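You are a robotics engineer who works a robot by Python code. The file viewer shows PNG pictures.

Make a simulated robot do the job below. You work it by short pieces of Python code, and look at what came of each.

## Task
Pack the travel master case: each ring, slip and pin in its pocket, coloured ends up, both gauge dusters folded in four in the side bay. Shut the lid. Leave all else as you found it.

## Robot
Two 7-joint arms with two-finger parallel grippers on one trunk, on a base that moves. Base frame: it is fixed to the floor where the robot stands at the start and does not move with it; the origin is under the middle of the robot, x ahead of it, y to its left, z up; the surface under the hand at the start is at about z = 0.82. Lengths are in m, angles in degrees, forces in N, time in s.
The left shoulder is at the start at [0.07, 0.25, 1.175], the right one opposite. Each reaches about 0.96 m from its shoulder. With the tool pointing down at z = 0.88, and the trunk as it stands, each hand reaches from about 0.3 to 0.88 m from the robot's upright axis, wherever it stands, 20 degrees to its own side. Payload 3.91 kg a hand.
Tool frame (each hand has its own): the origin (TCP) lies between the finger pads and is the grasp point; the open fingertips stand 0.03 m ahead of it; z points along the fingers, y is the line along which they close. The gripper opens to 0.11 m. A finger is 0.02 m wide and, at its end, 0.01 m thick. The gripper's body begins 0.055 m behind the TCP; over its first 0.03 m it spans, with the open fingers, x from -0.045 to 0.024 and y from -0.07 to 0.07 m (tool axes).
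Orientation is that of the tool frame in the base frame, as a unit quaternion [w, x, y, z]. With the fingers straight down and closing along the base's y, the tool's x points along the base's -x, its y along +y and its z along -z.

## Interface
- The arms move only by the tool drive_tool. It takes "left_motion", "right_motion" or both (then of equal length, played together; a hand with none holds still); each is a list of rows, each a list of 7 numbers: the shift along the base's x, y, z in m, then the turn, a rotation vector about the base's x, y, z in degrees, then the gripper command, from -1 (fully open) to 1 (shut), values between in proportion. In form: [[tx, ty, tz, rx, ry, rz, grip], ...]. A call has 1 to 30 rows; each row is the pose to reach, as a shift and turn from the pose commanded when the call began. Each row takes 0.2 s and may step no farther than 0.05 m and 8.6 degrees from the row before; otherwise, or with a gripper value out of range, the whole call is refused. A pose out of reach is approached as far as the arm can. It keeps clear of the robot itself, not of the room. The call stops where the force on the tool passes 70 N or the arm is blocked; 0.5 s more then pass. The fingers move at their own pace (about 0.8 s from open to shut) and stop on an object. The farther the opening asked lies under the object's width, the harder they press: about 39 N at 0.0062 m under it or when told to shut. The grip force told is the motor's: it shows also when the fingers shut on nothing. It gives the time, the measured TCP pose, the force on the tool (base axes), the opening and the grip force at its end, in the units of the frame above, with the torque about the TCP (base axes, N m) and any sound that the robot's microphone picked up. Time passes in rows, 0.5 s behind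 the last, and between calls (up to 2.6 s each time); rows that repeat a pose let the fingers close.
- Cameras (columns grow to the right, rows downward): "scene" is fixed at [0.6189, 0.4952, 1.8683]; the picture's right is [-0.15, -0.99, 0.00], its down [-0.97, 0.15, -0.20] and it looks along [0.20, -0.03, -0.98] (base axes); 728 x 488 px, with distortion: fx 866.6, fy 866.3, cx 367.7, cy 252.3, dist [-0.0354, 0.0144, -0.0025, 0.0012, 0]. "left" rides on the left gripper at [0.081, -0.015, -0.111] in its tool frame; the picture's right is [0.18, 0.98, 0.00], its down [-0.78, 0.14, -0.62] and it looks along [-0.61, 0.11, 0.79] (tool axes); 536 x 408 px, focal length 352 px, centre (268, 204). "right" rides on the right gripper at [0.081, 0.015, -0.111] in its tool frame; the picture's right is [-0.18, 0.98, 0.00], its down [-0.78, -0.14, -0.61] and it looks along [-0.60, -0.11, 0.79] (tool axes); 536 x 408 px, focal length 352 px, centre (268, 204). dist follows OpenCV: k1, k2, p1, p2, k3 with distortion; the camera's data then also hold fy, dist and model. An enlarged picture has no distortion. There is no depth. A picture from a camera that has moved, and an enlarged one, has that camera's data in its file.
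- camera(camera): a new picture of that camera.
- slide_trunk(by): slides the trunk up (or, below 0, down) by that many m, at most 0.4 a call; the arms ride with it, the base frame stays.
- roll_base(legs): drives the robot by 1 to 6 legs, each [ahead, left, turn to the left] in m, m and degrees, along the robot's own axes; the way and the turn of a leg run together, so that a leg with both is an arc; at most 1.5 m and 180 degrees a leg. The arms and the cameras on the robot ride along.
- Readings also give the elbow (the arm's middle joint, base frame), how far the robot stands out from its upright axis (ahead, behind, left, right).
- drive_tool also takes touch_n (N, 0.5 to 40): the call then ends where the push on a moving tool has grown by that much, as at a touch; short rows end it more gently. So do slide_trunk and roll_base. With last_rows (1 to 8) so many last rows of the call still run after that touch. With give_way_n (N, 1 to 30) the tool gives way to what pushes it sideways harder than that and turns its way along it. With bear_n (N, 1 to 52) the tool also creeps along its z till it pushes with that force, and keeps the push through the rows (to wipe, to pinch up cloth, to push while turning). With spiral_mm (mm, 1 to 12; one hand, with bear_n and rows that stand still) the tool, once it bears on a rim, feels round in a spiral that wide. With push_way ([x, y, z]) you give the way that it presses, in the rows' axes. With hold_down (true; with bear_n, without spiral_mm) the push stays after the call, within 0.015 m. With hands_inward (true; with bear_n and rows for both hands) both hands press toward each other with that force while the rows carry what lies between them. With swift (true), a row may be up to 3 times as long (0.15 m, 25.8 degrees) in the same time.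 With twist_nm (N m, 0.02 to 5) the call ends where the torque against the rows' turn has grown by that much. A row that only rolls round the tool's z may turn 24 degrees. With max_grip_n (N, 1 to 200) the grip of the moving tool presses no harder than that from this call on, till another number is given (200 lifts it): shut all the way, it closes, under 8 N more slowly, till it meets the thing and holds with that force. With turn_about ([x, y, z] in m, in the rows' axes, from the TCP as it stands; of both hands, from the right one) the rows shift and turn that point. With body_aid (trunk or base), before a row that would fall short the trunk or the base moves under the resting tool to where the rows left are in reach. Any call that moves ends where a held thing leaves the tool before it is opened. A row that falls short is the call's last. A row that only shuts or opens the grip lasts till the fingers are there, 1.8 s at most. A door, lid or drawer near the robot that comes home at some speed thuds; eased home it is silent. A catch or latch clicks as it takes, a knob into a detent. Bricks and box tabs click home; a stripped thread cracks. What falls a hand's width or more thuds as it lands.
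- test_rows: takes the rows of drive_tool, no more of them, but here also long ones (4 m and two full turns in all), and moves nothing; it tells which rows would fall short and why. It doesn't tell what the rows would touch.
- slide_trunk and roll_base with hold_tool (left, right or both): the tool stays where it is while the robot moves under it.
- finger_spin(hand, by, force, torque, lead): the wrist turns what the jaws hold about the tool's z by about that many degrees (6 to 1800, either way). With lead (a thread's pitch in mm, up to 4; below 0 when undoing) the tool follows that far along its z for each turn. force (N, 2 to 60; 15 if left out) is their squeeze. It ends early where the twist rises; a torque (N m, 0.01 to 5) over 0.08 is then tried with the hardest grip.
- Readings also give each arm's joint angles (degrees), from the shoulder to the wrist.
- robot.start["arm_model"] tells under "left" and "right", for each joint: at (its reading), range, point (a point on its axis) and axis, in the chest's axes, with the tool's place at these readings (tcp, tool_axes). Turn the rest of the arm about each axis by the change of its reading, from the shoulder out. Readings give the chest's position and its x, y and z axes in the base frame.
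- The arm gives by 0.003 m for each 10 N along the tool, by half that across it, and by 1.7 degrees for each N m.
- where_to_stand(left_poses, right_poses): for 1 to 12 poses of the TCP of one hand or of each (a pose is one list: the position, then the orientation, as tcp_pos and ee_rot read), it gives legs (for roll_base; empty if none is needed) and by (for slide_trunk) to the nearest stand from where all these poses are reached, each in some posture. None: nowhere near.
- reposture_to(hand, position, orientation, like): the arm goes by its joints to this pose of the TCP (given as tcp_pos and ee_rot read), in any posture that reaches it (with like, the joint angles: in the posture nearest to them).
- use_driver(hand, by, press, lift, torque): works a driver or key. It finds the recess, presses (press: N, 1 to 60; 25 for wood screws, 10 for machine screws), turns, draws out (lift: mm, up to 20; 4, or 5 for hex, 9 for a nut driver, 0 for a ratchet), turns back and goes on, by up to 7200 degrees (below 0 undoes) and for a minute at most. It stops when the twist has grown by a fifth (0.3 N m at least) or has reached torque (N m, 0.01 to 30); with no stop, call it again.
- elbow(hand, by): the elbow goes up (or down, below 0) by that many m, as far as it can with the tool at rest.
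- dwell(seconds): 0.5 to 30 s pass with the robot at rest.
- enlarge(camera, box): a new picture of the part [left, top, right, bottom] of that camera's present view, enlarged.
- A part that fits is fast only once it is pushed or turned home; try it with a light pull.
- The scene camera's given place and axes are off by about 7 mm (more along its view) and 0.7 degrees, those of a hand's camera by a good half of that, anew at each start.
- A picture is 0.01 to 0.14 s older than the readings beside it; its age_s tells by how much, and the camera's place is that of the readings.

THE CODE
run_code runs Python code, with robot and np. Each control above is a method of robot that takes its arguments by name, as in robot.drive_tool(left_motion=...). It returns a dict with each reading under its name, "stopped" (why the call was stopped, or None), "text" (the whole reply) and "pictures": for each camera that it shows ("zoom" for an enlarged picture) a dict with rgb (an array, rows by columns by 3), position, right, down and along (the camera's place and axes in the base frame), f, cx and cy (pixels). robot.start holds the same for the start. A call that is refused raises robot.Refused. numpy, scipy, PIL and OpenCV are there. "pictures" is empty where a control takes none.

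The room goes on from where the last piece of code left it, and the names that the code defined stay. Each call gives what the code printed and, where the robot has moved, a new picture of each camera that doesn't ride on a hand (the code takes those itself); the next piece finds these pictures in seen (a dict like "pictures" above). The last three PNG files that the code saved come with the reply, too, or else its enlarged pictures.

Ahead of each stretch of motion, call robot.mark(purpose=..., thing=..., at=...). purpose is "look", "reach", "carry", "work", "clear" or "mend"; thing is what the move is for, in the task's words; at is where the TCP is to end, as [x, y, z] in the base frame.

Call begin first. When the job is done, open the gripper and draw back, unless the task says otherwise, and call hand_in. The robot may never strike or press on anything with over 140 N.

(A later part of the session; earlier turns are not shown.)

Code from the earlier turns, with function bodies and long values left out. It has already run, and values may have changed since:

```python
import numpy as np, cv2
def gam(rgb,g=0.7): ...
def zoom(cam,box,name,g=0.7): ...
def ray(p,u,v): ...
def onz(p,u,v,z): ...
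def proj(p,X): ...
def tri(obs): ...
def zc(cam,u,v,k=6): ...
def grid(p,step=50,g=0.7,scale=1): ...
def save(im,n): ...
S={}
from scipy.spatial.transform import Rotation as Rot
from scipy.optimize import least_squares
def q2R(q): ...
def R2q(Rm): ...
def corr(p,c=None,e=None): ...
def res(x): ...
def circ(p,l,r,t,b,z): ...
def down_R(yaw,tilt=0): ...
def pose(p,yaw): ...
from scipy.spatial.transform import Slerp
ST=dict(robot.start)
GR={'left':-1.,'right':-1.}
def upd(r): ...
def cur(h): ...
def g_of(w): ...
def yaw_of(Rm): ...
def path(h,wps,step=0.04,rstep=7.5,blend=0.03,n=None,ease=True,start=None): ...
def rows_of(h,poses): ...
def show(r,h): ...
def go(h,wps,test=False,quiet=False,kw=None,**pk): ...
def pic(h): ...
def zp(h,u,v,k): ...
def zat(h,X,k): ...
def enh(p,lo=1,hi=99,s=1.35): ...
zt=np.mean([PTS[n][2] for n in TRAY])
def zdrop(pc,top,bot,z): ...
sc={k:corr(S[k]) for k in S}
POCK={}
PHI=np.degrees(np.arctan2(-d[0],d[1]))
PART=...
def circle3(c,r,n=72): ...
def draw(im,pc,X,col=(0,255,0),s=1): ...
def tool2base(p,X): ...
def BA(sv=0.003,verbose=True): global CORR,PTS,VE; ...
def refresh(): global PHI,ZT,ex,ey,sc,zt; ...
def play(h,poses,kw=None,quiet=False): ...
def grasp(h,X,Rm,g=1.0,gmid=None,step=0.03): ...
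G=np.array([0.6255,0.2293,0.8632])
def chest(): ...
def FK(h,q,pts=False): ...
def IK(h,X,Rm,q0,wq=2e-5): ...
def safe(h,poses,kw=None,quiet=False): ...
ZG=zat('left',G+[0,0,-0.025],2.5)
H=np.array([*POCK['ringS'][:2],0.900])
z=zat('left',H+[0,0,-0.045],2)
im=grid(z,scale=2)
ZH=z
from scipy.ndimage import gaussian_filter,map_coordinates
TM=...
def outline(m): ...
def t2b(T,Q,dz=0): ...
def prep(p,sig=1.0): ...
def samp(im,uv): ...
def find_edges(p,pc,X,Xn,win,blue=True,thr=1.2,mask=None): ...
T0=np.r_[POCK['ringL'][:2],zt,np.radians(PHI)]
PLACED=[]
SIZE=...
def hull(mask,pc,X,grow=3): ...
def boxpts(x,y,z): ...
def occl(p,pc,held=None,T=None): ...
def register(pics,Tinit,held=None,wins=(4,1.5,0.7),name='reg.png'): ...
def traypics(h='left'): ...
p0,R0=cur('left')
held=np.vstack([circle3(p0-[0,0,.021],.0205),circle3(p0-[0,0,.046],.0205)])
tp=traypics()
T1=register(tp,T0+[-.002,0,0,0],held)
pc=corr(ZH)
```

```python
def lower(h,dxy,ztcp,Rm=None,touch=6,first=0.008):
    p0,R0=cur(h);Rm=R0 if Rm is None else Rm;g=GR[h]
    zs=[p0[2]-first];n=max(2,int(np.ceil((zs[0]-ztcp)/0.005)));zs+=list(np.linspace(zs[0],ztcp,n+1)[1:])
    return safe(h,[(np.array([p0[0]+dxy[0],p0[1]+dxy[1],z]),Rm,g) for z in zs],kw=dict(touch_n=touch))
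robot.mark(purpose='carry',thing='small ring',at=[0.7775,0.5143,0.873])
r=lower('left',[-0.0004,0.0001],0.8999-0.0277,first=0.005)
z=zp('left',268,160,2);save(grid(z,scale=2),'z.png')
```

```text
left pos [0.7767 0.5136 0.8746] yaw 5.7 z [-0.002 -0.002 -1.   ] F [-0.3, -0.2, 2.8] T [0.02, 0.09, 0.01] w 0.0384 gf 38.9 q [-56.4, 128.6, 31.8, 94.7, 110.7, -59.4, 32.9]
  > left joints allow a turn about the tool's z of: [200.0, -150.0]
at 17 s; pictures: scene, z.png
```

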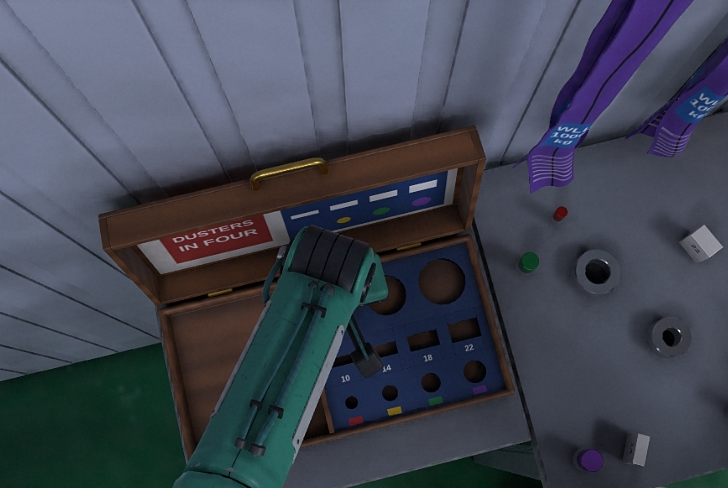

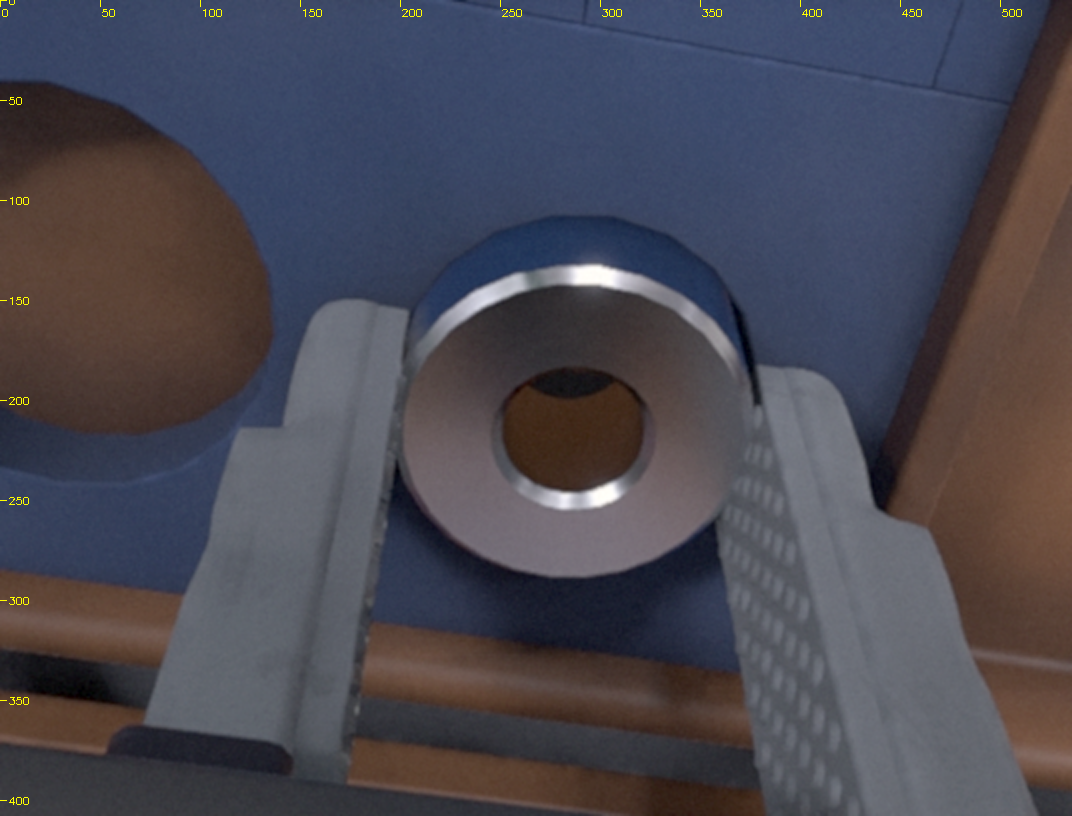

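```python
def IKpath(h,X,Rm,q0,n=8):
    p0,R0=FK(h,q0);q=np.array(q0,float);sl=Slerp([0,1],Rot.from_matrix([R0,Rm]))
    for t in np.linspace(0,1,n+1)[1:]: q,e=IK(h,p0+(X-p0)*t,sl(t).as_matrix(),q)
    return q,e
qn=np.array(ST['left_joint angles'])
B=np.array([0.675,0.14,1.0]);qB,e=IK('left',B,down_R(PHI),np.array([100,30,-98,115,95,-88,88.]));print(qB.round(0),e)
for A in([0.66,0.52,1.0],[0.6,0.56,1.02],[0.55,0.58,1.05],[0.55,0.52,1.05]):
    A=np.array(A);qA,e=IKpath('left',A,down_R(PHI),qn);print(A,qA.round(0),round(e,4))
    o=[]
    for t in np.linspace(0,1,11):
        X,Rm,J=FK('left',qA+(qB-qA)*t,True);s=np.clip((X-A)@(B-A)/((B-A)@(B-A)),0,1)
        o.append([*X,np.linalg.norm(X-A-s*(B-A)),*J[3],np.degrees(np.arccos(-Rm[2,2]))])
    print(np.array(o).round(2))
```

```text
[102.  28. -93. 111. 101. -88.  88.] 1.1088583123552059e-06
[0.66 0.52 1.  ] [-27. 113.  25. 114. 107. -78.  39.] 0.0
[[ 0.66  0.52  1.    0.    0.34  0.7   1.26  0.  ]
 [ 0.64  0.56  0.99  0.04  0.3   0.72  1.22  5.7 ]
 [ 0.63  0.56  0.96  0.06  0.28  0.74  1.16 12.79]
 [ 0.63  0.54  0.94  0.07  0.28  0.74  1.1  20.24]
 [ 0.65  0.49  0.92  0.08  0.31  0.73  1.05 26.87]
 [ 0.67  0.43  0.92  0.08  0.36  0.71  1.02 31.47]
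 [ 0.69  0.35  0.93  0.08  0.42  0.68  1.   32.98]
 [ 0.69  0.28  0.95  0.06  0.48  0.65  1.02 30.65]
 [ 0.69  0.22  0.97  0.04  0.54  0.6   1.06 24.18]
 [ 0.68  0.17  0.99  0.02  0.59  0.56  1.12 13.78]
 [ 0.67  0.14  1.    0.    0.61  0.5   1.2   0.  ]]
[0.6  0.56 1.02] [-12.  94.  24. 120.  99. -99.  38.] 0.0
[[ 0.6   0.56  1.02  0.    0.28  0.74  1.15  0.  ]
 [ 0.6   0.55  0.99  0.03  0.27  0.74  1.11  7.38]
 [ 0.61  0.53  0.97  0.05  0.29  0.73  1.06 14.64]
 [ 0.63  0.49  0.95  0.07  0.32  0.72  1.02 21.04]
 [ 0.65  0.43  0.95  0.07  0.36  0.7   1.   25.87]
 [ 0.67  0.37  0.95  0.07  0.41  0.68  0.99 28.49]
 [ 0.68  0.31  0.96  0.06  0.47  0.65  1.   28.43]
 [ 0.68  0.25  0.97  0.04  0.52  0.62  1.03 25.44]
 [ 0.68  0.2   0.99  0.02  0.56  0.58  1.07 19.52]
 [ 0.68  0.16  0.99  0.01  0.59  0.55  1.13 10.91]
 [ 0.67  0.14  1.    0.    0.61  0.5   1.2   0.  ]]
[0.55 0.58 1.05] [ -27.   83.   52.  123.   99. -114.   37.] 0.0
[[ 0.55  0.58  1.05  0.    0.25  0.74  1.09  0.  ]
 [ 0.56  0.57  1.02  0.03  0.25  0.73  1.05  7.98]
 [ 0.58  0.54  0.99  0.06  0.27  0.72  1.   15.9 ]
 [ 0.61  0.5   0.97  0.07  0.31  0.71  0.97 22.92]
 [ 0.63  0.44  0.96  0.08  0.35  0.69  0.95 28.22]
 [ 0.66  0.37  0.97  0.07  0.41  0.66  0.95 31.06]
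 [ 0.67  0.3   0.98  0.05  0.47  0.64  0.96 30.92]
 [ 0.67  0.24  0.99  0.03  0.53  0.61  1.   27.54]
 [ 0.67  0.19  1.    0.01  0.57  0.57  1.05 21.  ]
 [ 0.67  0.15  1.    0.    0.6   0.54  1.12 11.65]
 [ 0.67  0.14  1.    0.    0.61  0.5   1.2   0.  ]]
[0.55 0.52 1.05] [ 20. 100.  -4. 129. 108. -96.  44.] 0.0
[[ 0.55  0.52  1.05  0.    0.25  0.73  1.19  0.01]
 [ 0.57  0.51  1.03  0.02  0.26  0.74  1.14  7.45]
 [ 0.59  0.48  1.01  0.04  0.29  0.74  1.1  13.92]
 [ 0.61  0.45  1.    0.05  0.33  0.73  1.07 19.04]
 [ 0.63  0.4   0.99  0.06  0.38  0.71  1.05 22.49]
 [ 0.65  0.35  0.99  0.06  0.43  0.69  1.04 24.  ]
 [ 0.66  0.3   0.99  0.05  0.48  0.66  1.05 23.39]
 [ 0.67  0.25  0.99  0.03  0.52  0.63  1.07 20.59]
 [ 0.67  0.21  1.    0.02  0.56  0.59  1.1  15.66]
 [ 0.67  0.17  1.    0.01  0.59  0.55  1.15  8.73]
 [ 0.67  0.14  1.    0.    0.61  0.5   1.2   0.  ]]
at 17 s; pictures: none, as the robot has not moved
```

```python
PLACED.append('ringS')
p0,R0=cur('left');A=np.array([0.58,0.52,1.06])
robot.mark(purpose='clear',thing='small ring',at=list(map(float,A)))
go_=g_of(0.0445);GR['left']=go_
ps=[(p0,R0,go_)]+path('left',[(p0+[0,0,0.035],R0,go_,0.025),(p0+[-0.05,0,0.09],R0,g_of(0.07)),(A,down_R(PHI),g_of(0.07))])
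r=safe('left',ps)
B=np.array([0.678,0.128,1.02]);qB,e=IK('left',B,down_R(PHI),qB)
robot.mark(purpose='reach',thing='middle ring',at=list(map(float,B)))
r=upd(robot.reposture_to(hand='left',position=list(map(float,B)),orientation=list(map(float,R2q(down_R(PHI)))),like=list(map(float,qB))));show(r,'left')
L3=pic('left');L3['view']='L3';save(grid(L3,scale=2),'l.png')
```

```text
left pos [0.5804 0.5202 1.0571] yaw 5.4 z [ 0.006 -0.004 -1.   ] F [0.1, 0.1, -0.1] T [-0.01, 0.01, 0.0] w 0.0706 gf 0.0 q [-5.6, 98.7, 22.9, 125.0, 107.1, -98.4, 44.2]
  > left joints allow a turn about the tool's z of: [210.0, -150.0]
left pos [0.6779 0.1278 1.02  ] yaw 5.6 z [-0.002 -0.002 -1.   ] F [0.3, 0.3, -0.2] T [-0.05, 0.03, 0.0] w 0.0706 gf 0.0 q [101.8, 25.9, -89.4, 109.1, 101.8, -91.7, 89.3]
at 26 s; pictures: scene, l.png
```

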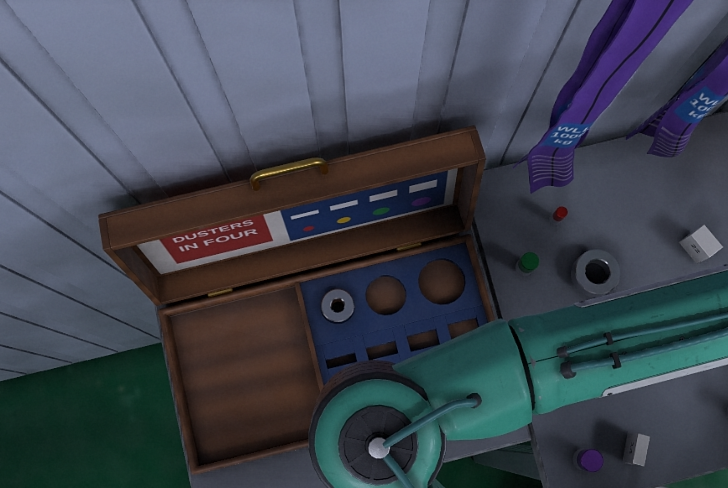

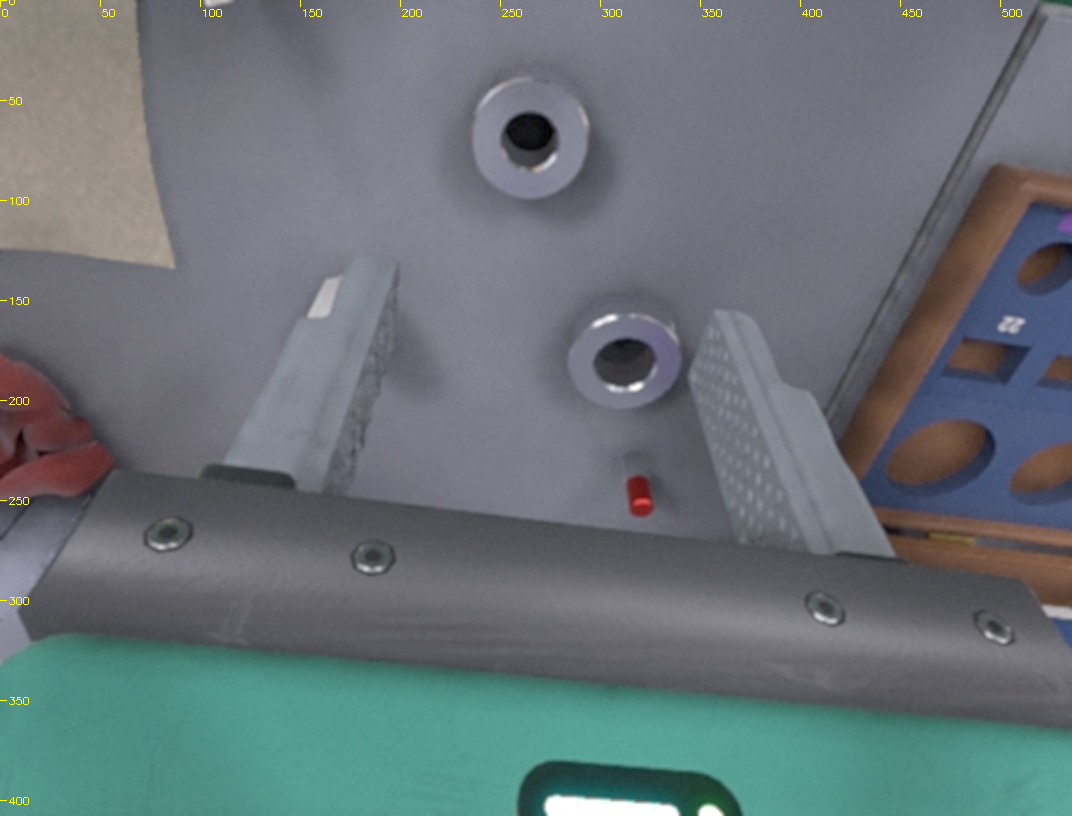

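```python
from scipy.optimize import minimize
def grads(p,sig):
    key='_gr%g'%sig
    if key not in p:
        im=p['rgb'].astype(float)
        p[key]=(gaussian_filter(im,(sig,sig,0),order=(0,1,0)),gaussian_filter(im,(sig,sig,0),order=(1,0,0)))
    return p[key]
def score(p,pc,X,Tg,sig,mask=None):
    uv=proj(pc,X);t=proj(pc,X+Tg*1e-4)-uv;t/=np.linalg.norm(t,axis=1)[:,None]+1e-12
    gx,gy=grads(p,sig);g=samp(gx,uv-0.5)*(-t[:,1:2])+samp(gy,uv-0.5)*t[:,0:1]
    g=np.sqrt(np.linalg.norm(g,axis=1)+0.05);H,W=gx.shape[:2]
    ok=(uv[:,0]>1)&(uv[:,0]<W-2)&(uv[:,1]>1)&(uv[:,1]<H-2)
    if mask is not None: ok&=~mask[np.clip(uv[:,1].astype(int),0,H-1),np.clip(uv[:,0].astype(int),0,W-1)]
    return np.where(ok,g,0.8).mean()
BORE={'ringS':.009,'ringM':.012,'ringL':.015}
def arc(c,r,a0=0,a1=2*np.pi,n=60):
    a=np.linspace(a0,a1,n,endpoint=False);return np.c_[c[0]+r*np.cos(a),c[1]+r*np.sin(a),np.full(n,c[2])],np.c_[-np.sin(a),np.cos(a),np.zeros(n)]
def seg(a,b,n=15):
    t=np.linspace(.08,.92,n)[:,None];d=(b-a)/np.linalg.norm(b-a);return a+(b-a)*t,np.tile(d,(n,1))
def model(k,x,cam):
    """x: centre of the top face (and the long side's direction for a slip)"""
    s=SIZE[k];c=np.array(x[:3]);dz=np.array([0,0,1.]);C=[]
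    if s[0]=='c':
        r,h=s[1:];d=cam-c;an=np.arctan2(d[1],d[0]);half=np.arccos(min(0.99,r/max(np.hypot(d[0],d[1]),1e-4)))
        C.append(arc(c,r-.001,an-1.4,an+1.4,30));C.append(arc(c,r-.0007,an+1.9,an+2*np.pi-1.9,30))
        C.append(arc(c-dz*.001,r,an-half,an+half,30));C.append(arc(c-dz*(h-.001),r,an-half,an+half,30))
        if k in BORE: C.append(arc(c,BORE[k]))
        else:
            for sg in(-1,1):
                e=c+r*np.array([np.cos(an+sg*half),np.sin(an+sg*half),0]);C.append(seg(e,e-dz*h,12))
    else:
        t,h=s[1:];u=np.array([np.cos(x[3]),np.sin(x[3]),0]);v=np.array([-u[1],u[0],0])
        V=[c+a*.0174*u+b*(t-.0001)*v for a,b in((1,1),(-1,1),(-1,-1),(1,-1))];Nn=[v,-u,-v,u];vis=[(cam-V[i])@Nn[i]>0 for i in range(4)]
        for i in range(4):
            n=15 if i%2==0 else 9
            C.append(seg(V[i],V[(i+1)%4],n))
            if vis[i]: C.append(seg(V[i]-dz*h,V[(i+1)%4]-dz*h,n))
            if vis[i] or vis[i-1]: C.append(seg(V[i],V[i]-dz*h,10))
    return np.vstack([a for a,b in C]),np.vstack([b for a,b in C])
def fingermask(p,pc):
    H,W=p['rgb'].shape[:2];m=np.zeros((H,W),np.uint8);w=ST[p['cam']+'_grip_width']/2+.001
    for s in(-1,1):
        hull(m,pc,tool2base(p,boxpts([-.01,.01],[s*w,s*(w+.012)],[.03,.0])),1)
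        hull(m,pc,tool2base(p,boxpts([-.011,.011],[s*w,s*(w+.02)],[.016,-.06])),1)
    hull(m,pc,tool2base(p,boxpts([-.045,.024],[-.07,.07],[-.054,-.085])))
    return m.astype(bool)
def fitpart(k,x0,p=None,rng=0.005,freez=False,zoomk=None,h='left',name=None):
    x0=np.array(x0,float)
    if p is None:
        if zoomk is None:
            d=np.linalg.norm(pic(h)['position']-x0[:3]);zoomk=float(np.clip(d/(0.075 if k in BORE else 0.06),2,5))
        p=zat(h,x0[:3]-[0,0,SIZE[k][2]/2],zoomk)
    pc=corr(p);cam=pc['position'];mk=fingermask(p,pc) if p['cam']!='scene' else None
    sf=lambda x,sig:score(p,pc,*model(k,x,cam),sig,mk)
    best=(-1,None)
    for dx in np.arange(-rng,rng+1e-6,.0005):
        for dy in np.arange(-rng,rng+1e-6,.0005):
            x=x0.copy();x[:2]+=dx,dy;s=sf(x,2.0)
            if s>best[0]: best=(s,x)
    x=best[1];idx=[0,1]+([2] if freez else [])+([3] if len(x)>3 else []);sc_=np.array([.001,.001,.001,.03])[idx]
    for sig in(2.0,1.0):
        def f(y):
            xx=x.copy();xx[idx]+=y*sc_;return -sf(xx,sig)
        o=minimize(f,np.zeros(len(idx)),method='Nelder-Mead',options=dict(initial_simplex=np.vstack([np.zeros(len(idx)),0.4*np.eye(len(idx))]),xatol=.01,fatol=1e-5));x[idx]+=o.x*sc_
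    im=grid(p,scale=1.5)
    for u,v in proj(pc,model(k,x,cam)[0]): cv2.circle(im,(int(u*1.5),int(v*1.5)),1,(0,255,0),-1)
    print(k,x[:3],('ang %.1f'%np.degrees(x[3]) if len(x)>3 else ''),'from',x0[:3],'score %.2f'%-o.fun)
    if name: save(im,name)
    return x,im
xm,i1=fitpart('ringM',PART['ringM']);xl,i2=fitpart('ringL',PART['ringL']);xr,i3=fitpart('red',PART['red'])
fitpart('ringM',xm,freez=True,rng=0);fitpart('ringL',xl,freez=True,rng=0)
ed=zp('left',60,100,4)
save(np.vstack([np.hstack([i1,i2]),np.hstack([i3,grid(ed,scale=1.5)])]),'m1.png')
T3=register([zp('left',470,190,3)],T0,name='reg.png')
```

```text
ringM [0.6842 0.1223 0.8431]  from [0.6833 0.1217 0.8431] score 3.48
ringL [0.7742 0.1953 0.8434]  from [0.7747 0.1945 0.8434] score 3.04
red [0.8492 0.2302 0.8633]  from [0.85   0.2291 0.8633] score 3.61
ringM [0.6837 0.1222 0.845 ]  from [0.6842 0.1223 0.8431] score 3.43
ringL [0.776  0.1962 0.8399]  from [0.7742 0.1953 0.8434] score 3.28
tray [0.7897 0.3857 0.8394] phi 6.31 n 208 med 0.31 sd mm [0.08 0.15 0.15]
at 26 s; pictures: m1.png, reg.png
```

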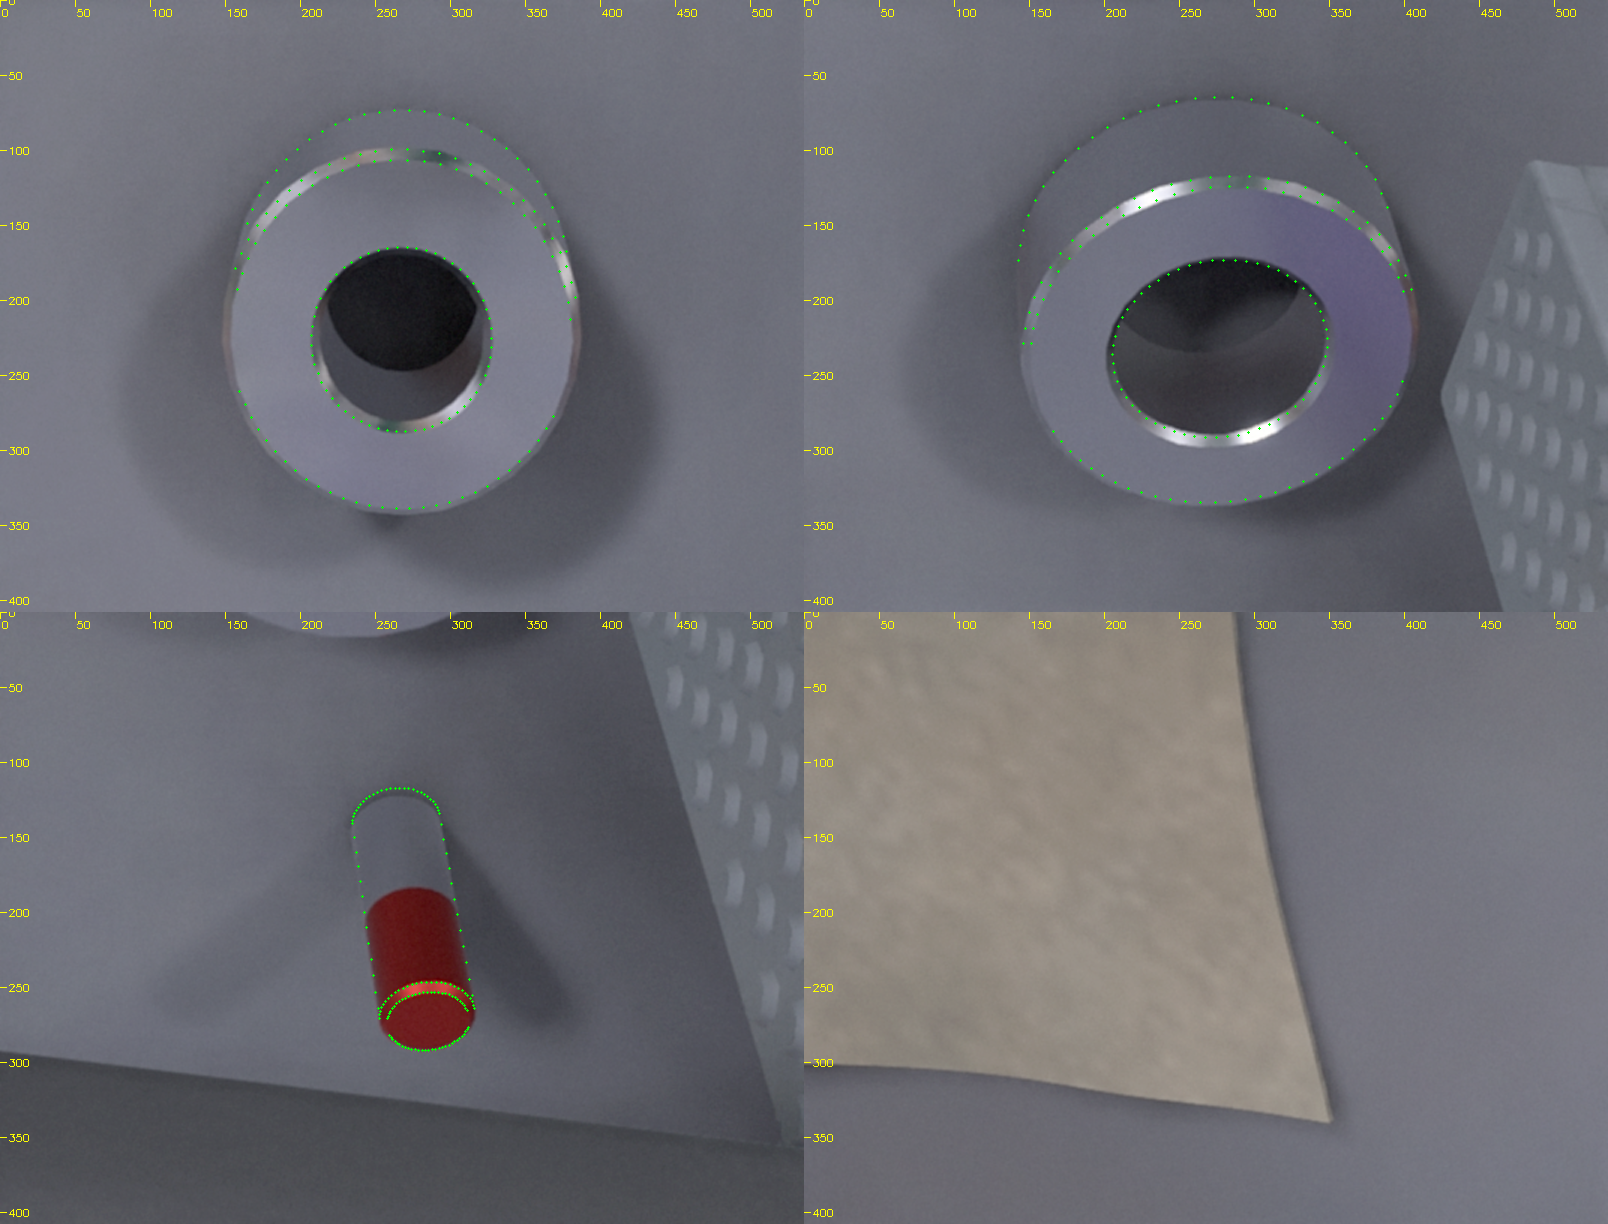

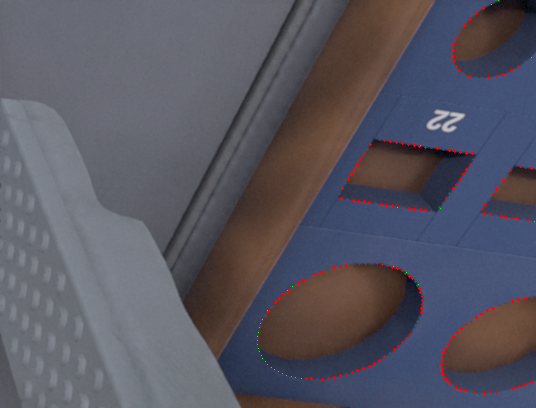

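```python
SIZE['ringS']=('c',.0197,.024);SIZE['ringM']=('c',.0237,.024);SIZE['ringL']=('c',.0277,.024);BORE['ringL']=.016
NAME={'ringS':'small ring','ringM':'middle ring','ringL':'large ring','red':'red pin','yellow':'yellow pin','green':'green pin','purple':'purple pin','10':'slip 10','14':'slip 14','18':'slip 18','22':'slip 22'}
TT=np.array([0.789,0.3852,0.8396,np.radians(5.7)])
def fl(x): return [float(v) for v in x]
HELD={}
def pick(k,x,yaw,depth,via=(),wopen=None):
    W=2*SIZE[k][1];wopen=wopen or W+0.018
    G=np.array([x[0],x[1],x[2]-depth+0.03]);Rm=down_R(yaw)
    robot.mark(purpose='reach',thing=NAME[k],at=fl(G))
    wps=list(via)
    if cur('left')[0][2]>G[2]+0.065 or len(wps): wps.append((G+[0,0,0.05],Rm,g_of(wopen)))
    ps=path('left',wps+[(G,Rm,g_of(wopen),0.025)]);ps.append((G,Rm,1.0))
    r=safe('left',ps);HELD.update(k=k,dz=x[2]-cur('left')[0][2],zg=cur('left')[0][2])
    assert abs(ST['left_grip_width']-W)<0.004,ST['left_grip_width']
def carry(k,yaw,via,gap=0.012,off=(0,0)):
    p0,R0=cur('left');X=t2b(TT,TM[k][1:3])[0];zH=X[2]+gap+SIZE[k][2]-HELD['dz']
    H=np.array([X[0]+off[0],X[1]+off[1],zH])
    robot.mark(purpose='carry',thing=NAME[k],at=fl(H-[0,0,gap+0.011]))
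    return safe('left',path('left',via(p0,R0,H,down_R(yaw))+[(H,down_R(yaw),1,0.025)]))
def measure(k,rng=0.004):
    global TT
    p0,R0=cur('left');x0=p0+[0,0,HELD['dz']]
    if SIZE[k][0]=='r': x0=np.r_[x0,np.radians(yaw_of(R0))]
    x,im=fitpart(k,x0,rng=rng);x2,_=fitpart(k,x,rng=0,freez=True)
    s=SIZE[k];rr=s[1]+.001 if s[0]=='c' else np.hypot(s[1],.0175)
    if s[0]=='c': held=np.vstack([circle3(x[:3],rr),circle3(x[:3]-[0,0,s[2]],rr)])
    else: held=x[:3]+boxpts([-.018,.018],[-s[1]-.0005,s[1]+.0005],[0,-s[2]])@Rot.from_euler('z',x[3]).as_matrix().T
    T=register(traypics()+[zp('left',268,110,3)],TT,held)
    save(im,'part.png');X=t2b(T,TM[k][1:3])[0];d=X-x[:3]
    print('pocket',X,'shift mm',(d[:2]*1000).round(2),'gap mm %.1f'%((x[2]-s[2]-X[2])*1000),('dyaw %.2f'%((np.degrees(T[3]+np.pi/2-x[3])+90)%180-90) if s[0]=='r' else ''))
    HELD.update(x=x,T=T,d=d[:2],gap=x[2]-s[2]-X[2]);TT=T.copy()
pick('ringM',[0.684,0.1223,0.8428],PHI,0.009)
carry('ringM',PHI,lambda p0,R0,H,Rm:[(p0+[0,0,0.06],R0,1,0.03),(H+[-0.06,-0.07,0.04],Rm,1),(H+[-0.005,0,0.02],Rm,1)])
measure('ringM')
```

```text
left pos [0.6837 0.1227 0.8637] yaw 5.6 z [ 0.002  0.002 -1.   ] F [-0.1, 0.9, -0.1] T [-0.05, -0.02, 0.0] w 0.0472 gf 39.1 q [90.3, 24.3, -100.0, 108.6, 86.8, -80.6, 90.4]
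  > left joints allow a turn about the tool's z of: [260.0, -80.0]
left pos [0.782  0.4555 0.897 ] yaw 5.8 z [-0.002  0.002 -1.   ] F [0.1, 0.2, -2.2] T [-0.03, 0.0, 0.0] w 0.0472 gf 39.2 q [93.9, 58.6, -99.4, 97.4, 91.0, -83.7, 44.7]
  > left joints allow a turn about the tool's z of: [210.0, -120.0]
ringM [0.7813 0.4555 0.8761]  from [0.782  0.4555 0.8761] score 4.08
ringM [0.7814 0.4554 0.876 ]  from [0.7813 0.4555 0.8761] score 4.10
tray [0.7886 0.3874 0.8394] phi 6.17 n 145 med 0.36 sd mm [0.04 0.02 0.07]
pocket [0.7811 0.4571 0.8394] shift mm [-0.22  1.62] gap mm 12.7
at 32 s; pictures: scene, reg.png, part.png
```

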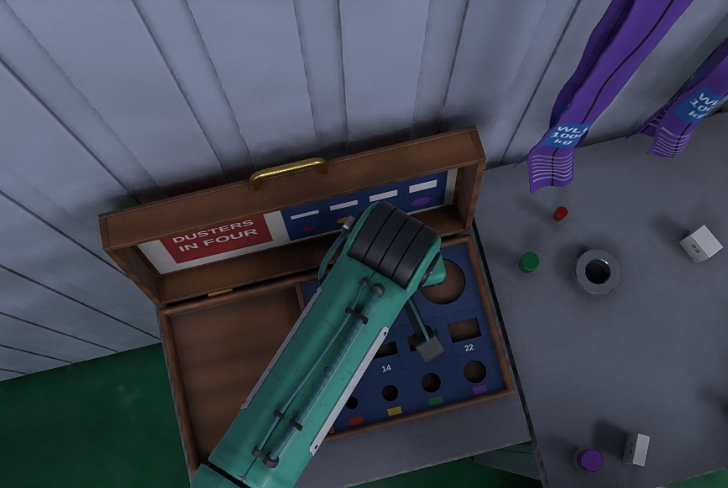

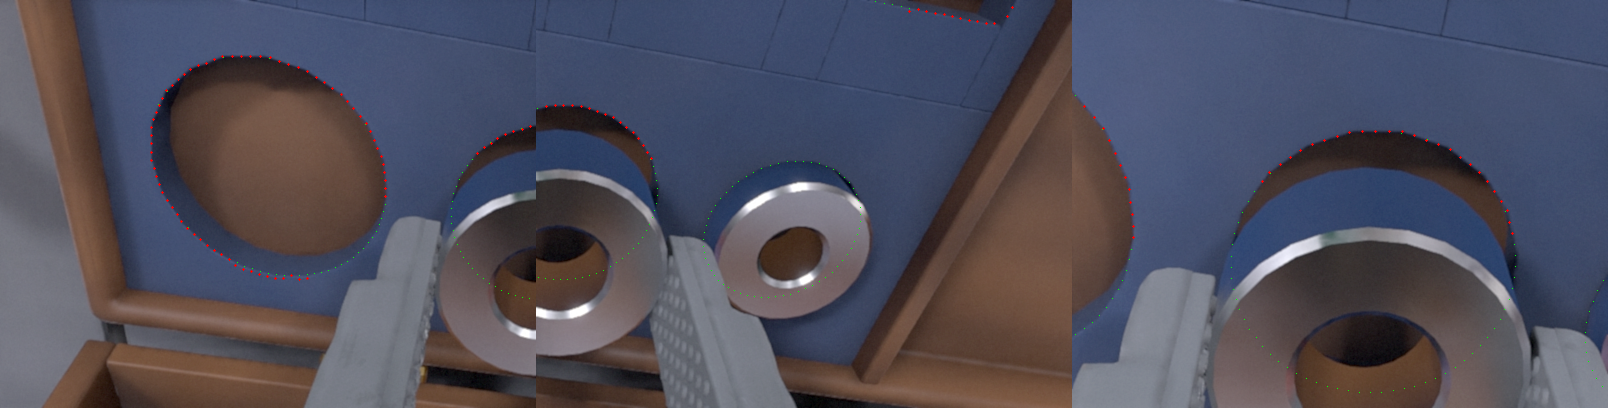

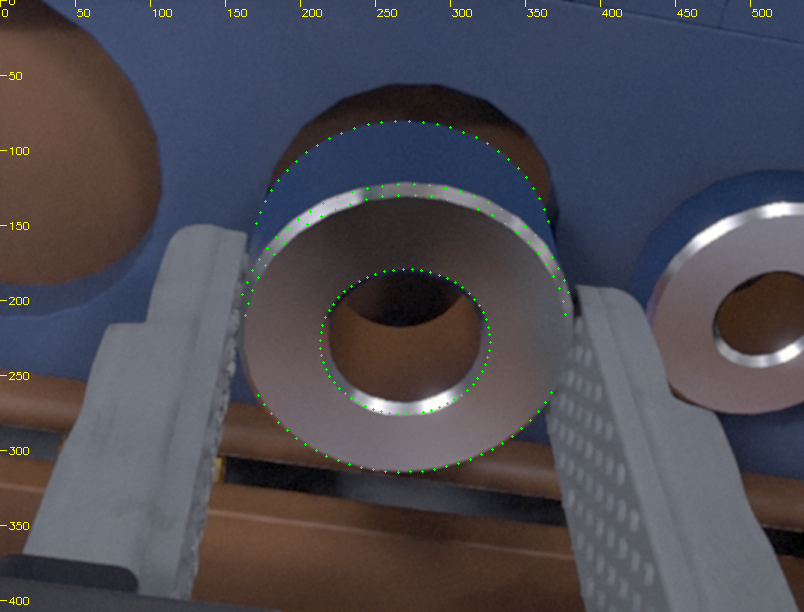

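```python
def seat(k,Rm=None,extra=0.001,touch=6):
    p0,R0=cur('left');zs=p0[2]-HELD['gap']-0.0112
    robot.mark(purpose='carry',thing=NAME[k],at=fl([*(p0[:2]+HELD['d']),zs]))
    r=lower('left',HELD['d'],zs-extra,Rm=Rm,first=min(0.005,HELD['gap']*0.4),touch=touch)
    e=cur('left')[0][2]-zs;print('above the seat by mm %.1f'%(e*1000));return e<0.0022
def release(k,nxt=None,up=0.035,ow=0.0065):
    p0,R0=cur('left');g=g_of(2*SIZE[k][1]+ow);PLACED.append(k)
    robot.mark(purpose='clear',thing=NAME[k],at=fl(p0+[0,0,up]))
    GR['left']=g
    return [(p0,R0,g)],(p0+[0,0,up],R0,g,0.025)
def release_to(k,k2,x,yaw,mid,hover=0.05,depth=0.009,wopen=None,up=0.035,ow=0.0065):
    """let go of k, and go on to hover over part k2"""
    first,w0=release(k,up=up,ow=ow);g2=g_of(wopen or 2*SIZE[k2][1]+0.02);Rm=down_R(yaw)
    H=np.array([x[0],x[1],x[2]-depth+0.03+hover])
    ps=first+path('left',[w0]+[(m[0],m[1],g2) for m in mid]+[(H,Rm,g2)])
    t=robot.test_rows(left_motion=rows_of('left',ps))['text']
    if 'every row is in reach' not in t: raise RuntimeError(t)
    robot.mark(purpose='reach',thing=NAME[k2],at=fl(H))
    return play('left',ps)
ok=seat('ringM')
if ok:
    release_to('ringM','ringL',[0.7745,0.1955,0.843],PHI,[([0.755,0.36,0.94],down_R(PHI))],hover=0.06)
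    xl,im=fitpart('ringL',[0.7745,0.1955,0.8428],name='part.png');fitpart('ringL',xl,freez=True,rng=0)
    L4=pic('left');save(grid(L4,scale=2),'l.png')
```

```text
left pos [0.7819 0.4563 0.8736] yaw 5.8 z [-0.     0.006 -1.   ] F [0.3, 2.1, 3.2] T [-0.05, -0.07, 0.04] w 0.0472 gf 39.0 q [91.5, 58.4, -99.8, 96.9, 89.5, -81.5, 44.6]
  > left joints allow a turn about the tool's z of: [210.0, -120.0]
above the seat by mm 0.5
left pos [0.7749 0.1953 0.9223] yaw 6.0 z [-0.002 -0.008 -1.   ] F [0.2, 0.6, 0.4] T [-0.08, 0.02, 0.0] w 0.0753 gf 0.1 q [94.6, 31.1, -96.6, 97.7, 93.5, -84.8, 72.3]
  > left joints allow a turn about the tool's z of: [240.0, -100.0]
ringL [0.7743 0.1966 0.8428]  from [0.7745 0.1955 0.8428] score 3.52
ringL [0.7741 0.1965 0.8432]  from [0.7743 0.1966 0.8428] score 3.48
at 37 s; pictures: scene, part.png, l.png
```

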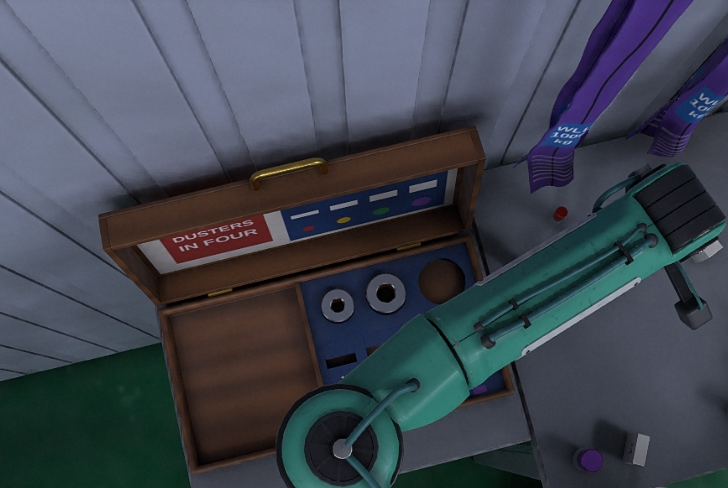

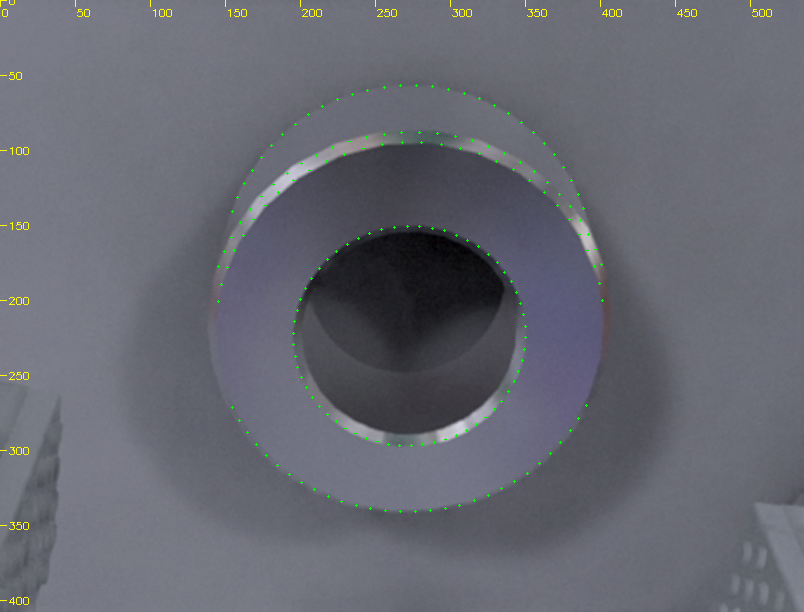

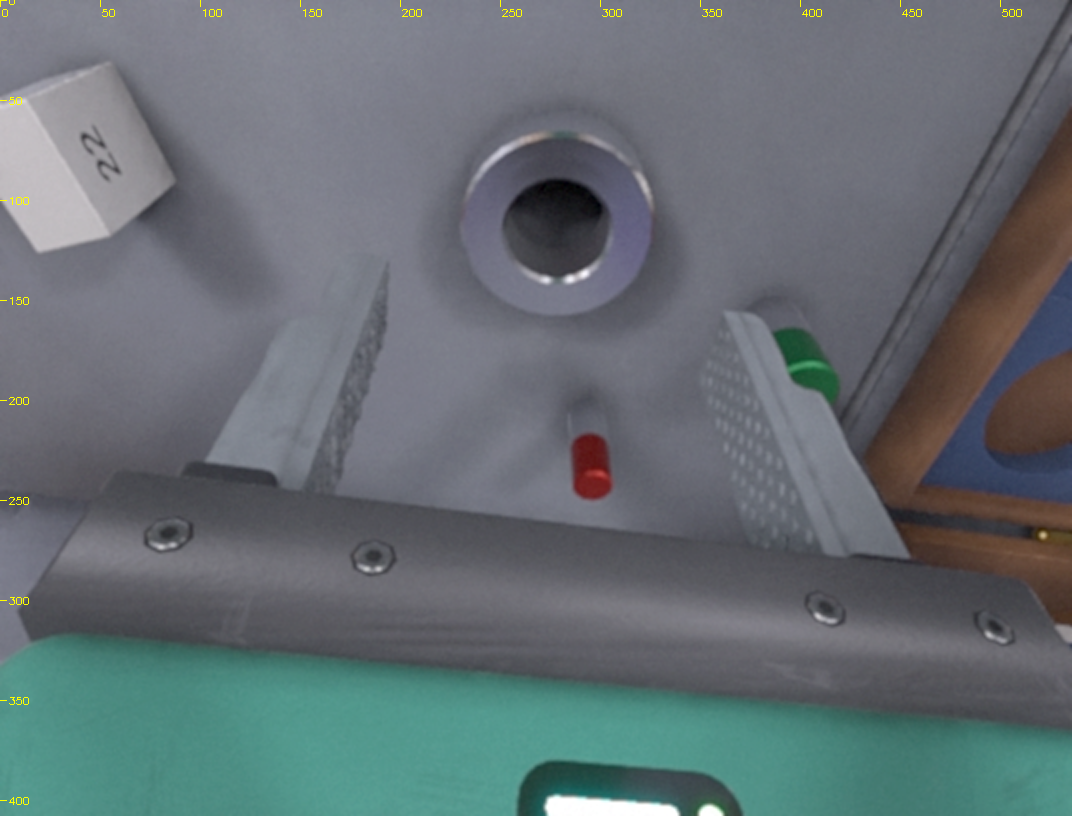

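```python
pick('ringL',[0.7743,0.1962,0.8428],PHI,0.008)
carry('ringL',PHI,lambda p0,R0,H,Rm:[(p0+[-0.003,0,0.065],R0,1,0.03),(H+[-0.03,-0.06,0.045],Rm,1),(H+[-0.005,0,0.02],Rm,1)],off=(0.0005,0))
measure('ringL')
```

```text
left pos [0.7743 0.196  0.8644] yaw 5.4 z [ 0.002  0.002 -1.   ] F [0.0, 0.0, 0.0] T [0.0, -0.02, 0.0] w 0.0554 gf 39.5 q [89.7, 30.7, -98.7, 97.1, 88.4, -81.2, 72.3]
  > left joints allow a turn about the tool's z of: [240.0, -100.0]
left pos [0.7885 0.3882 0.8973] yaw 5.8 z [ 0.002  0.002 -1.   ] F [0.1, 0.1, -3.1] T [-0.01, 0.01, 0.0] w 0.0554 gf 38.9 q [93.1, 51.9, -98.3, 98.3, 90.8, -83.8, 52.4]
  > left joints allow a turn about the tool's z of: [220.0, -120.0]
ringL [0.7882 0.3882 0.8757]  from [0.7885 0.3882 0.8757] score 4.02
ringL [0.7882 0.3882 0.8758]  from [0.7882 0.3882 0.8757] score 4.09
tray [0.7887 0.3871 0.8393] phi 6.18 n 82 med 0.40 sd mm [0.04 0.05 0.15]
pocket [0.7886 0.3871 0.8393] shift mm [ 0.39 -1.11] gap mm 12.4
at 42 s; pictures: scene, reg.png, part.png
```

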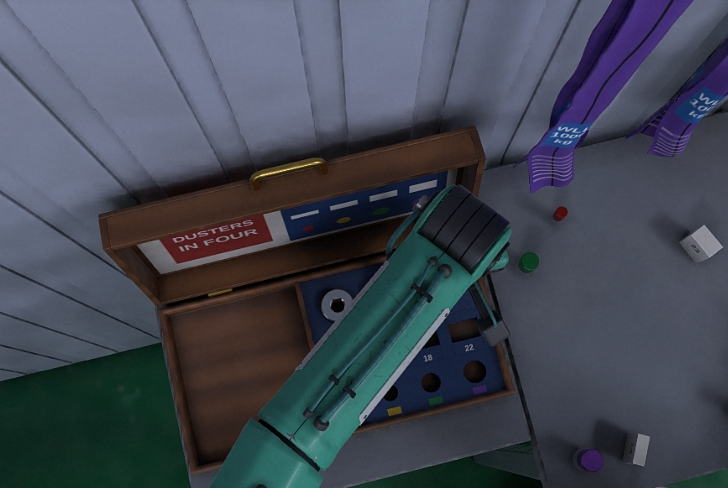

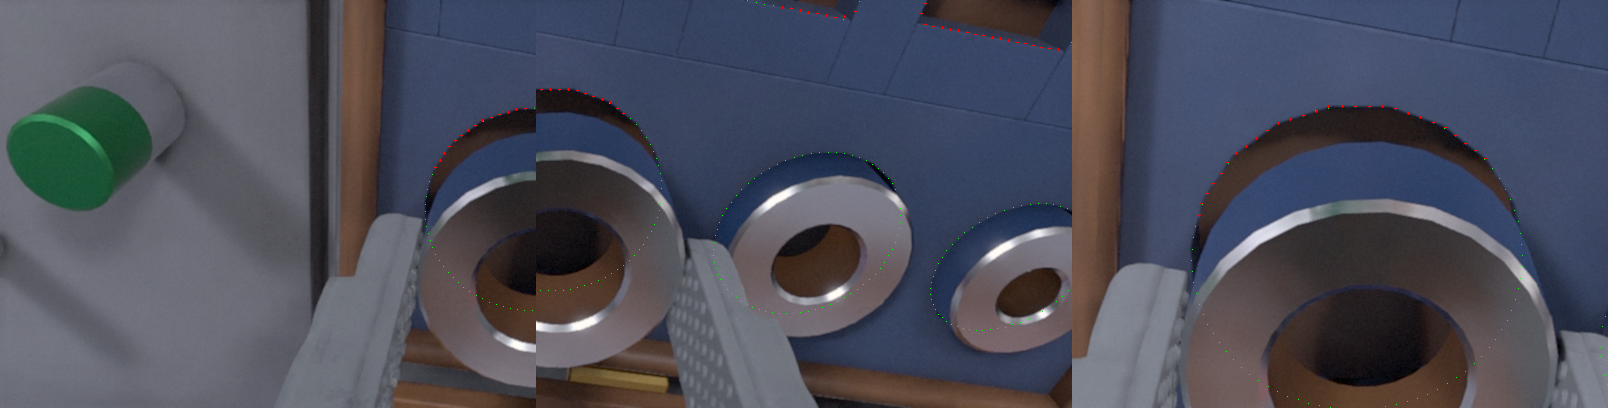

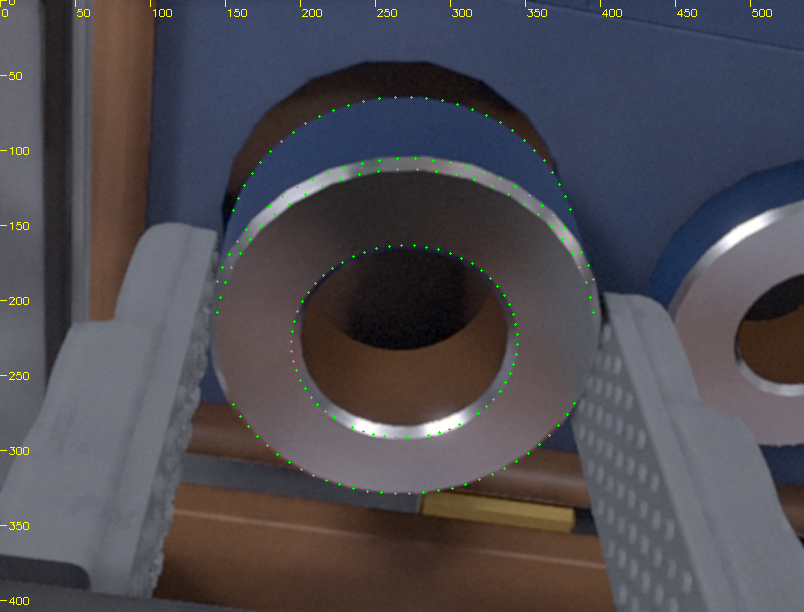

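```python
SLIP={'22':np.array([0.7905,0.0625,0.8605,np.radians(28)]),'10':np.array([0.645,0.002,0.8605,np.radians(25.5)]),'18':np.array([0.578,-0.001,0.8605,np.radians(71)]),'14':np.array([0.560,0.1915,0.8605,np.radians(-22)])}
ok=seat('ringL')
if ok:
    release_to('ringL','22',SLIP['22'],28,[([0.765,0.30,0.945],down_R(10))],hover=0.05,depth=0.018,ow=0.005,wopen=0.048)
    x22,im=fitpart('22',SLIP['22'],name='part.png');fitpart('22',x22,freez=True,rng=0)
    L4=pic('left');save(grid(L4,scale=2),'l.png')
```

```text
left pos [0.7895 0.3876 0.8843] yaw 5.8 z [ 0.002  0.002 -1.   ] F [0.1, 0.2, -3.2] T [-0.03, 0.0, -0.01] w 0.0554 gf 39.3 q [91.8, 51.6, -98.4, 98.0, 89.8, -82.8, 52.4]
STOPPED: stopped in row 5 (left hand): the force on the tool changed by as much as was asked; the commanded pose now lies on the row's line, as far along as the tool got
  > left joints allow a turn about the tool's z of: [220.0, -120.0]
  > stopped in row 5 (left hand): the force on the tool changed by as much as was asked; the commanded pose now lies on the row's line, as far along as the tool got
above the seat by mm 10.6
at 44 s; pictures: scene
```

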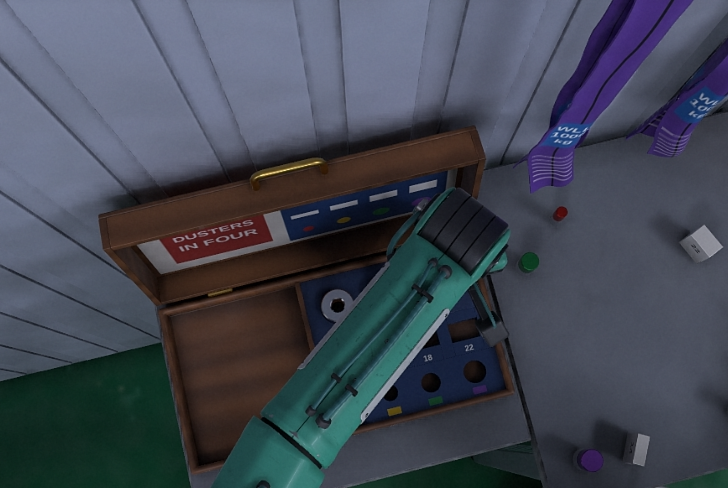

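```python
measure('ringL')
```

```text
ringL [0.7898 0.3877 0.8627]  from [0.7895 0.3876 0.8627] score 2.93
ringL [0.7896 0.3877 0.8629]  from [0.7898 0.3877 0.8627] score 2.98
tray [0.7885 0.3875 0.8388] phi 6.08 n 33 med 0.07 sd mm [0.12 0.53 0.91]
pocket [0.7884 0.3875 0.8388] shift mm [-1.33 -0.16] gap mm -0.1
at 44 s; pictures: reg.png, part.png
```

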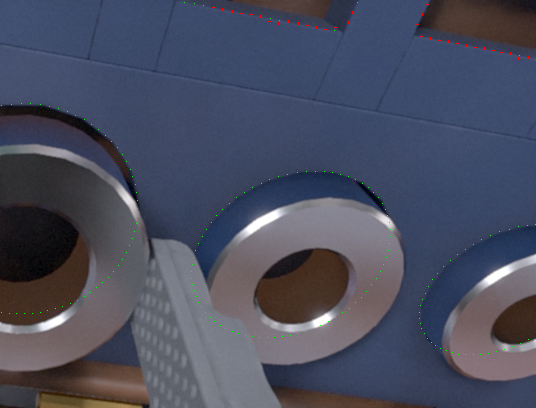

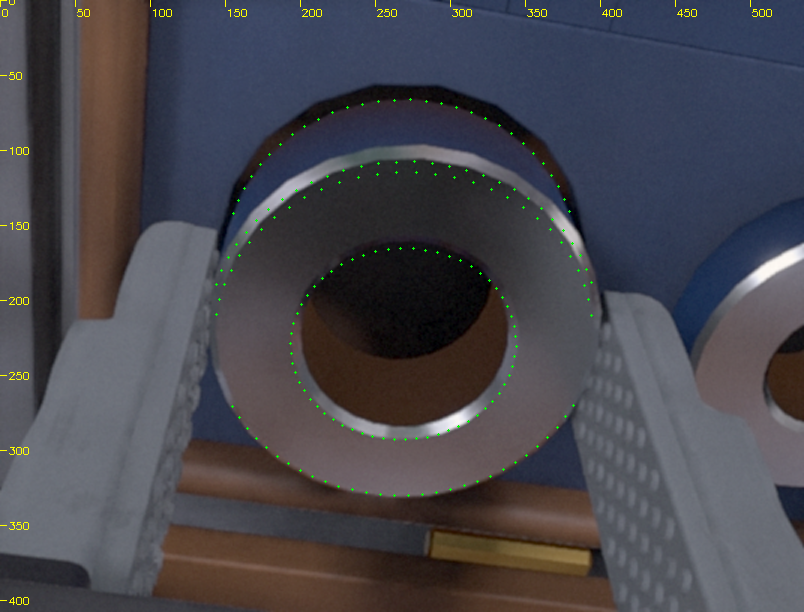

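```python
def fit_tilt(k,x0,p=None,name='part.png',freez=True):
    if p is None: p=zat('left',np.array(x0[:3])-[0,0,SIZE[k][2]/2],2.4)
    pc=corr(p);cam=pc['position'];mk=fingermask(p,pc);ay=p['R'][:,1]
    def mdl(y):
        x=np.array(x0,float);x[:3]+=y[:3]*.001*np.array([1,1,1 if freez else 0]);Rm=Rot.from_rotvec(ay*np.radians(y[3])).as_matrix()
        X,Tg=model(k,x,x[:3]+Rm.T@(cam-x[:3]));return (X-x[:3])@Rm.T+x[:3],Tg@Rm.T,x,Rm
    best=None
    for a in np.arange(-9,10,3.):
        y=np.array([0,0,0,a])
        for sig in(3.,1.5,1.):
            o=minimize(lambda y:-score(p,pc,*mdl(y)[:2],sig,mk),y,method='Nelder-Mead',options=dict(initial_simplex=y+np.vstack([np.zeros(4),np.diag([.6,.6,.6,1.5])]),xatol=.02,fatol=1e-4));y=o.x
        if best is None or o.fun<best.fun: best=o
    X,Tg,x,Rm=mdl(best.x);im=grid(p,scale=1.5)
    for u,v in proj(pc,X): cv2.circle(im,(int(u*1.5),int(v*1.5)),1,(0,255,0),-1)
    bot=x[:3]+Rm@[0,0,-SIZE[k][2]]
    print('top',x[:3],'tilt %.1f'%best.x[3],'bottom',bot,'score %.2f'%-best.fun)
    if name: save(im,name)
    return x,bot,best.x[3]
p0,R0=cur('left')
x,bot,tl=fit_tilt('ringL',p0+[0,0,HELD['dz']])
T=register(traypics()+[zp('left',268,110,3)],np.array([0.7887,0.3871,0.8393,np.radians(6.15)]),np.vstack([circle3(x,.0277),circle3(bot,.026)]))
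```

```text
top [0.7884 0.3875 0.863 ] tilt -4.6 bottom [0.7904 0.3877 0.8391] score 3.86
tray [0.7886 0.3874 0.8393] phi 6.22 n 103 med 0.45 sd mm [0.03 0.03 0.1 ]
at 44 s; pictures: part.png, reg.png
```

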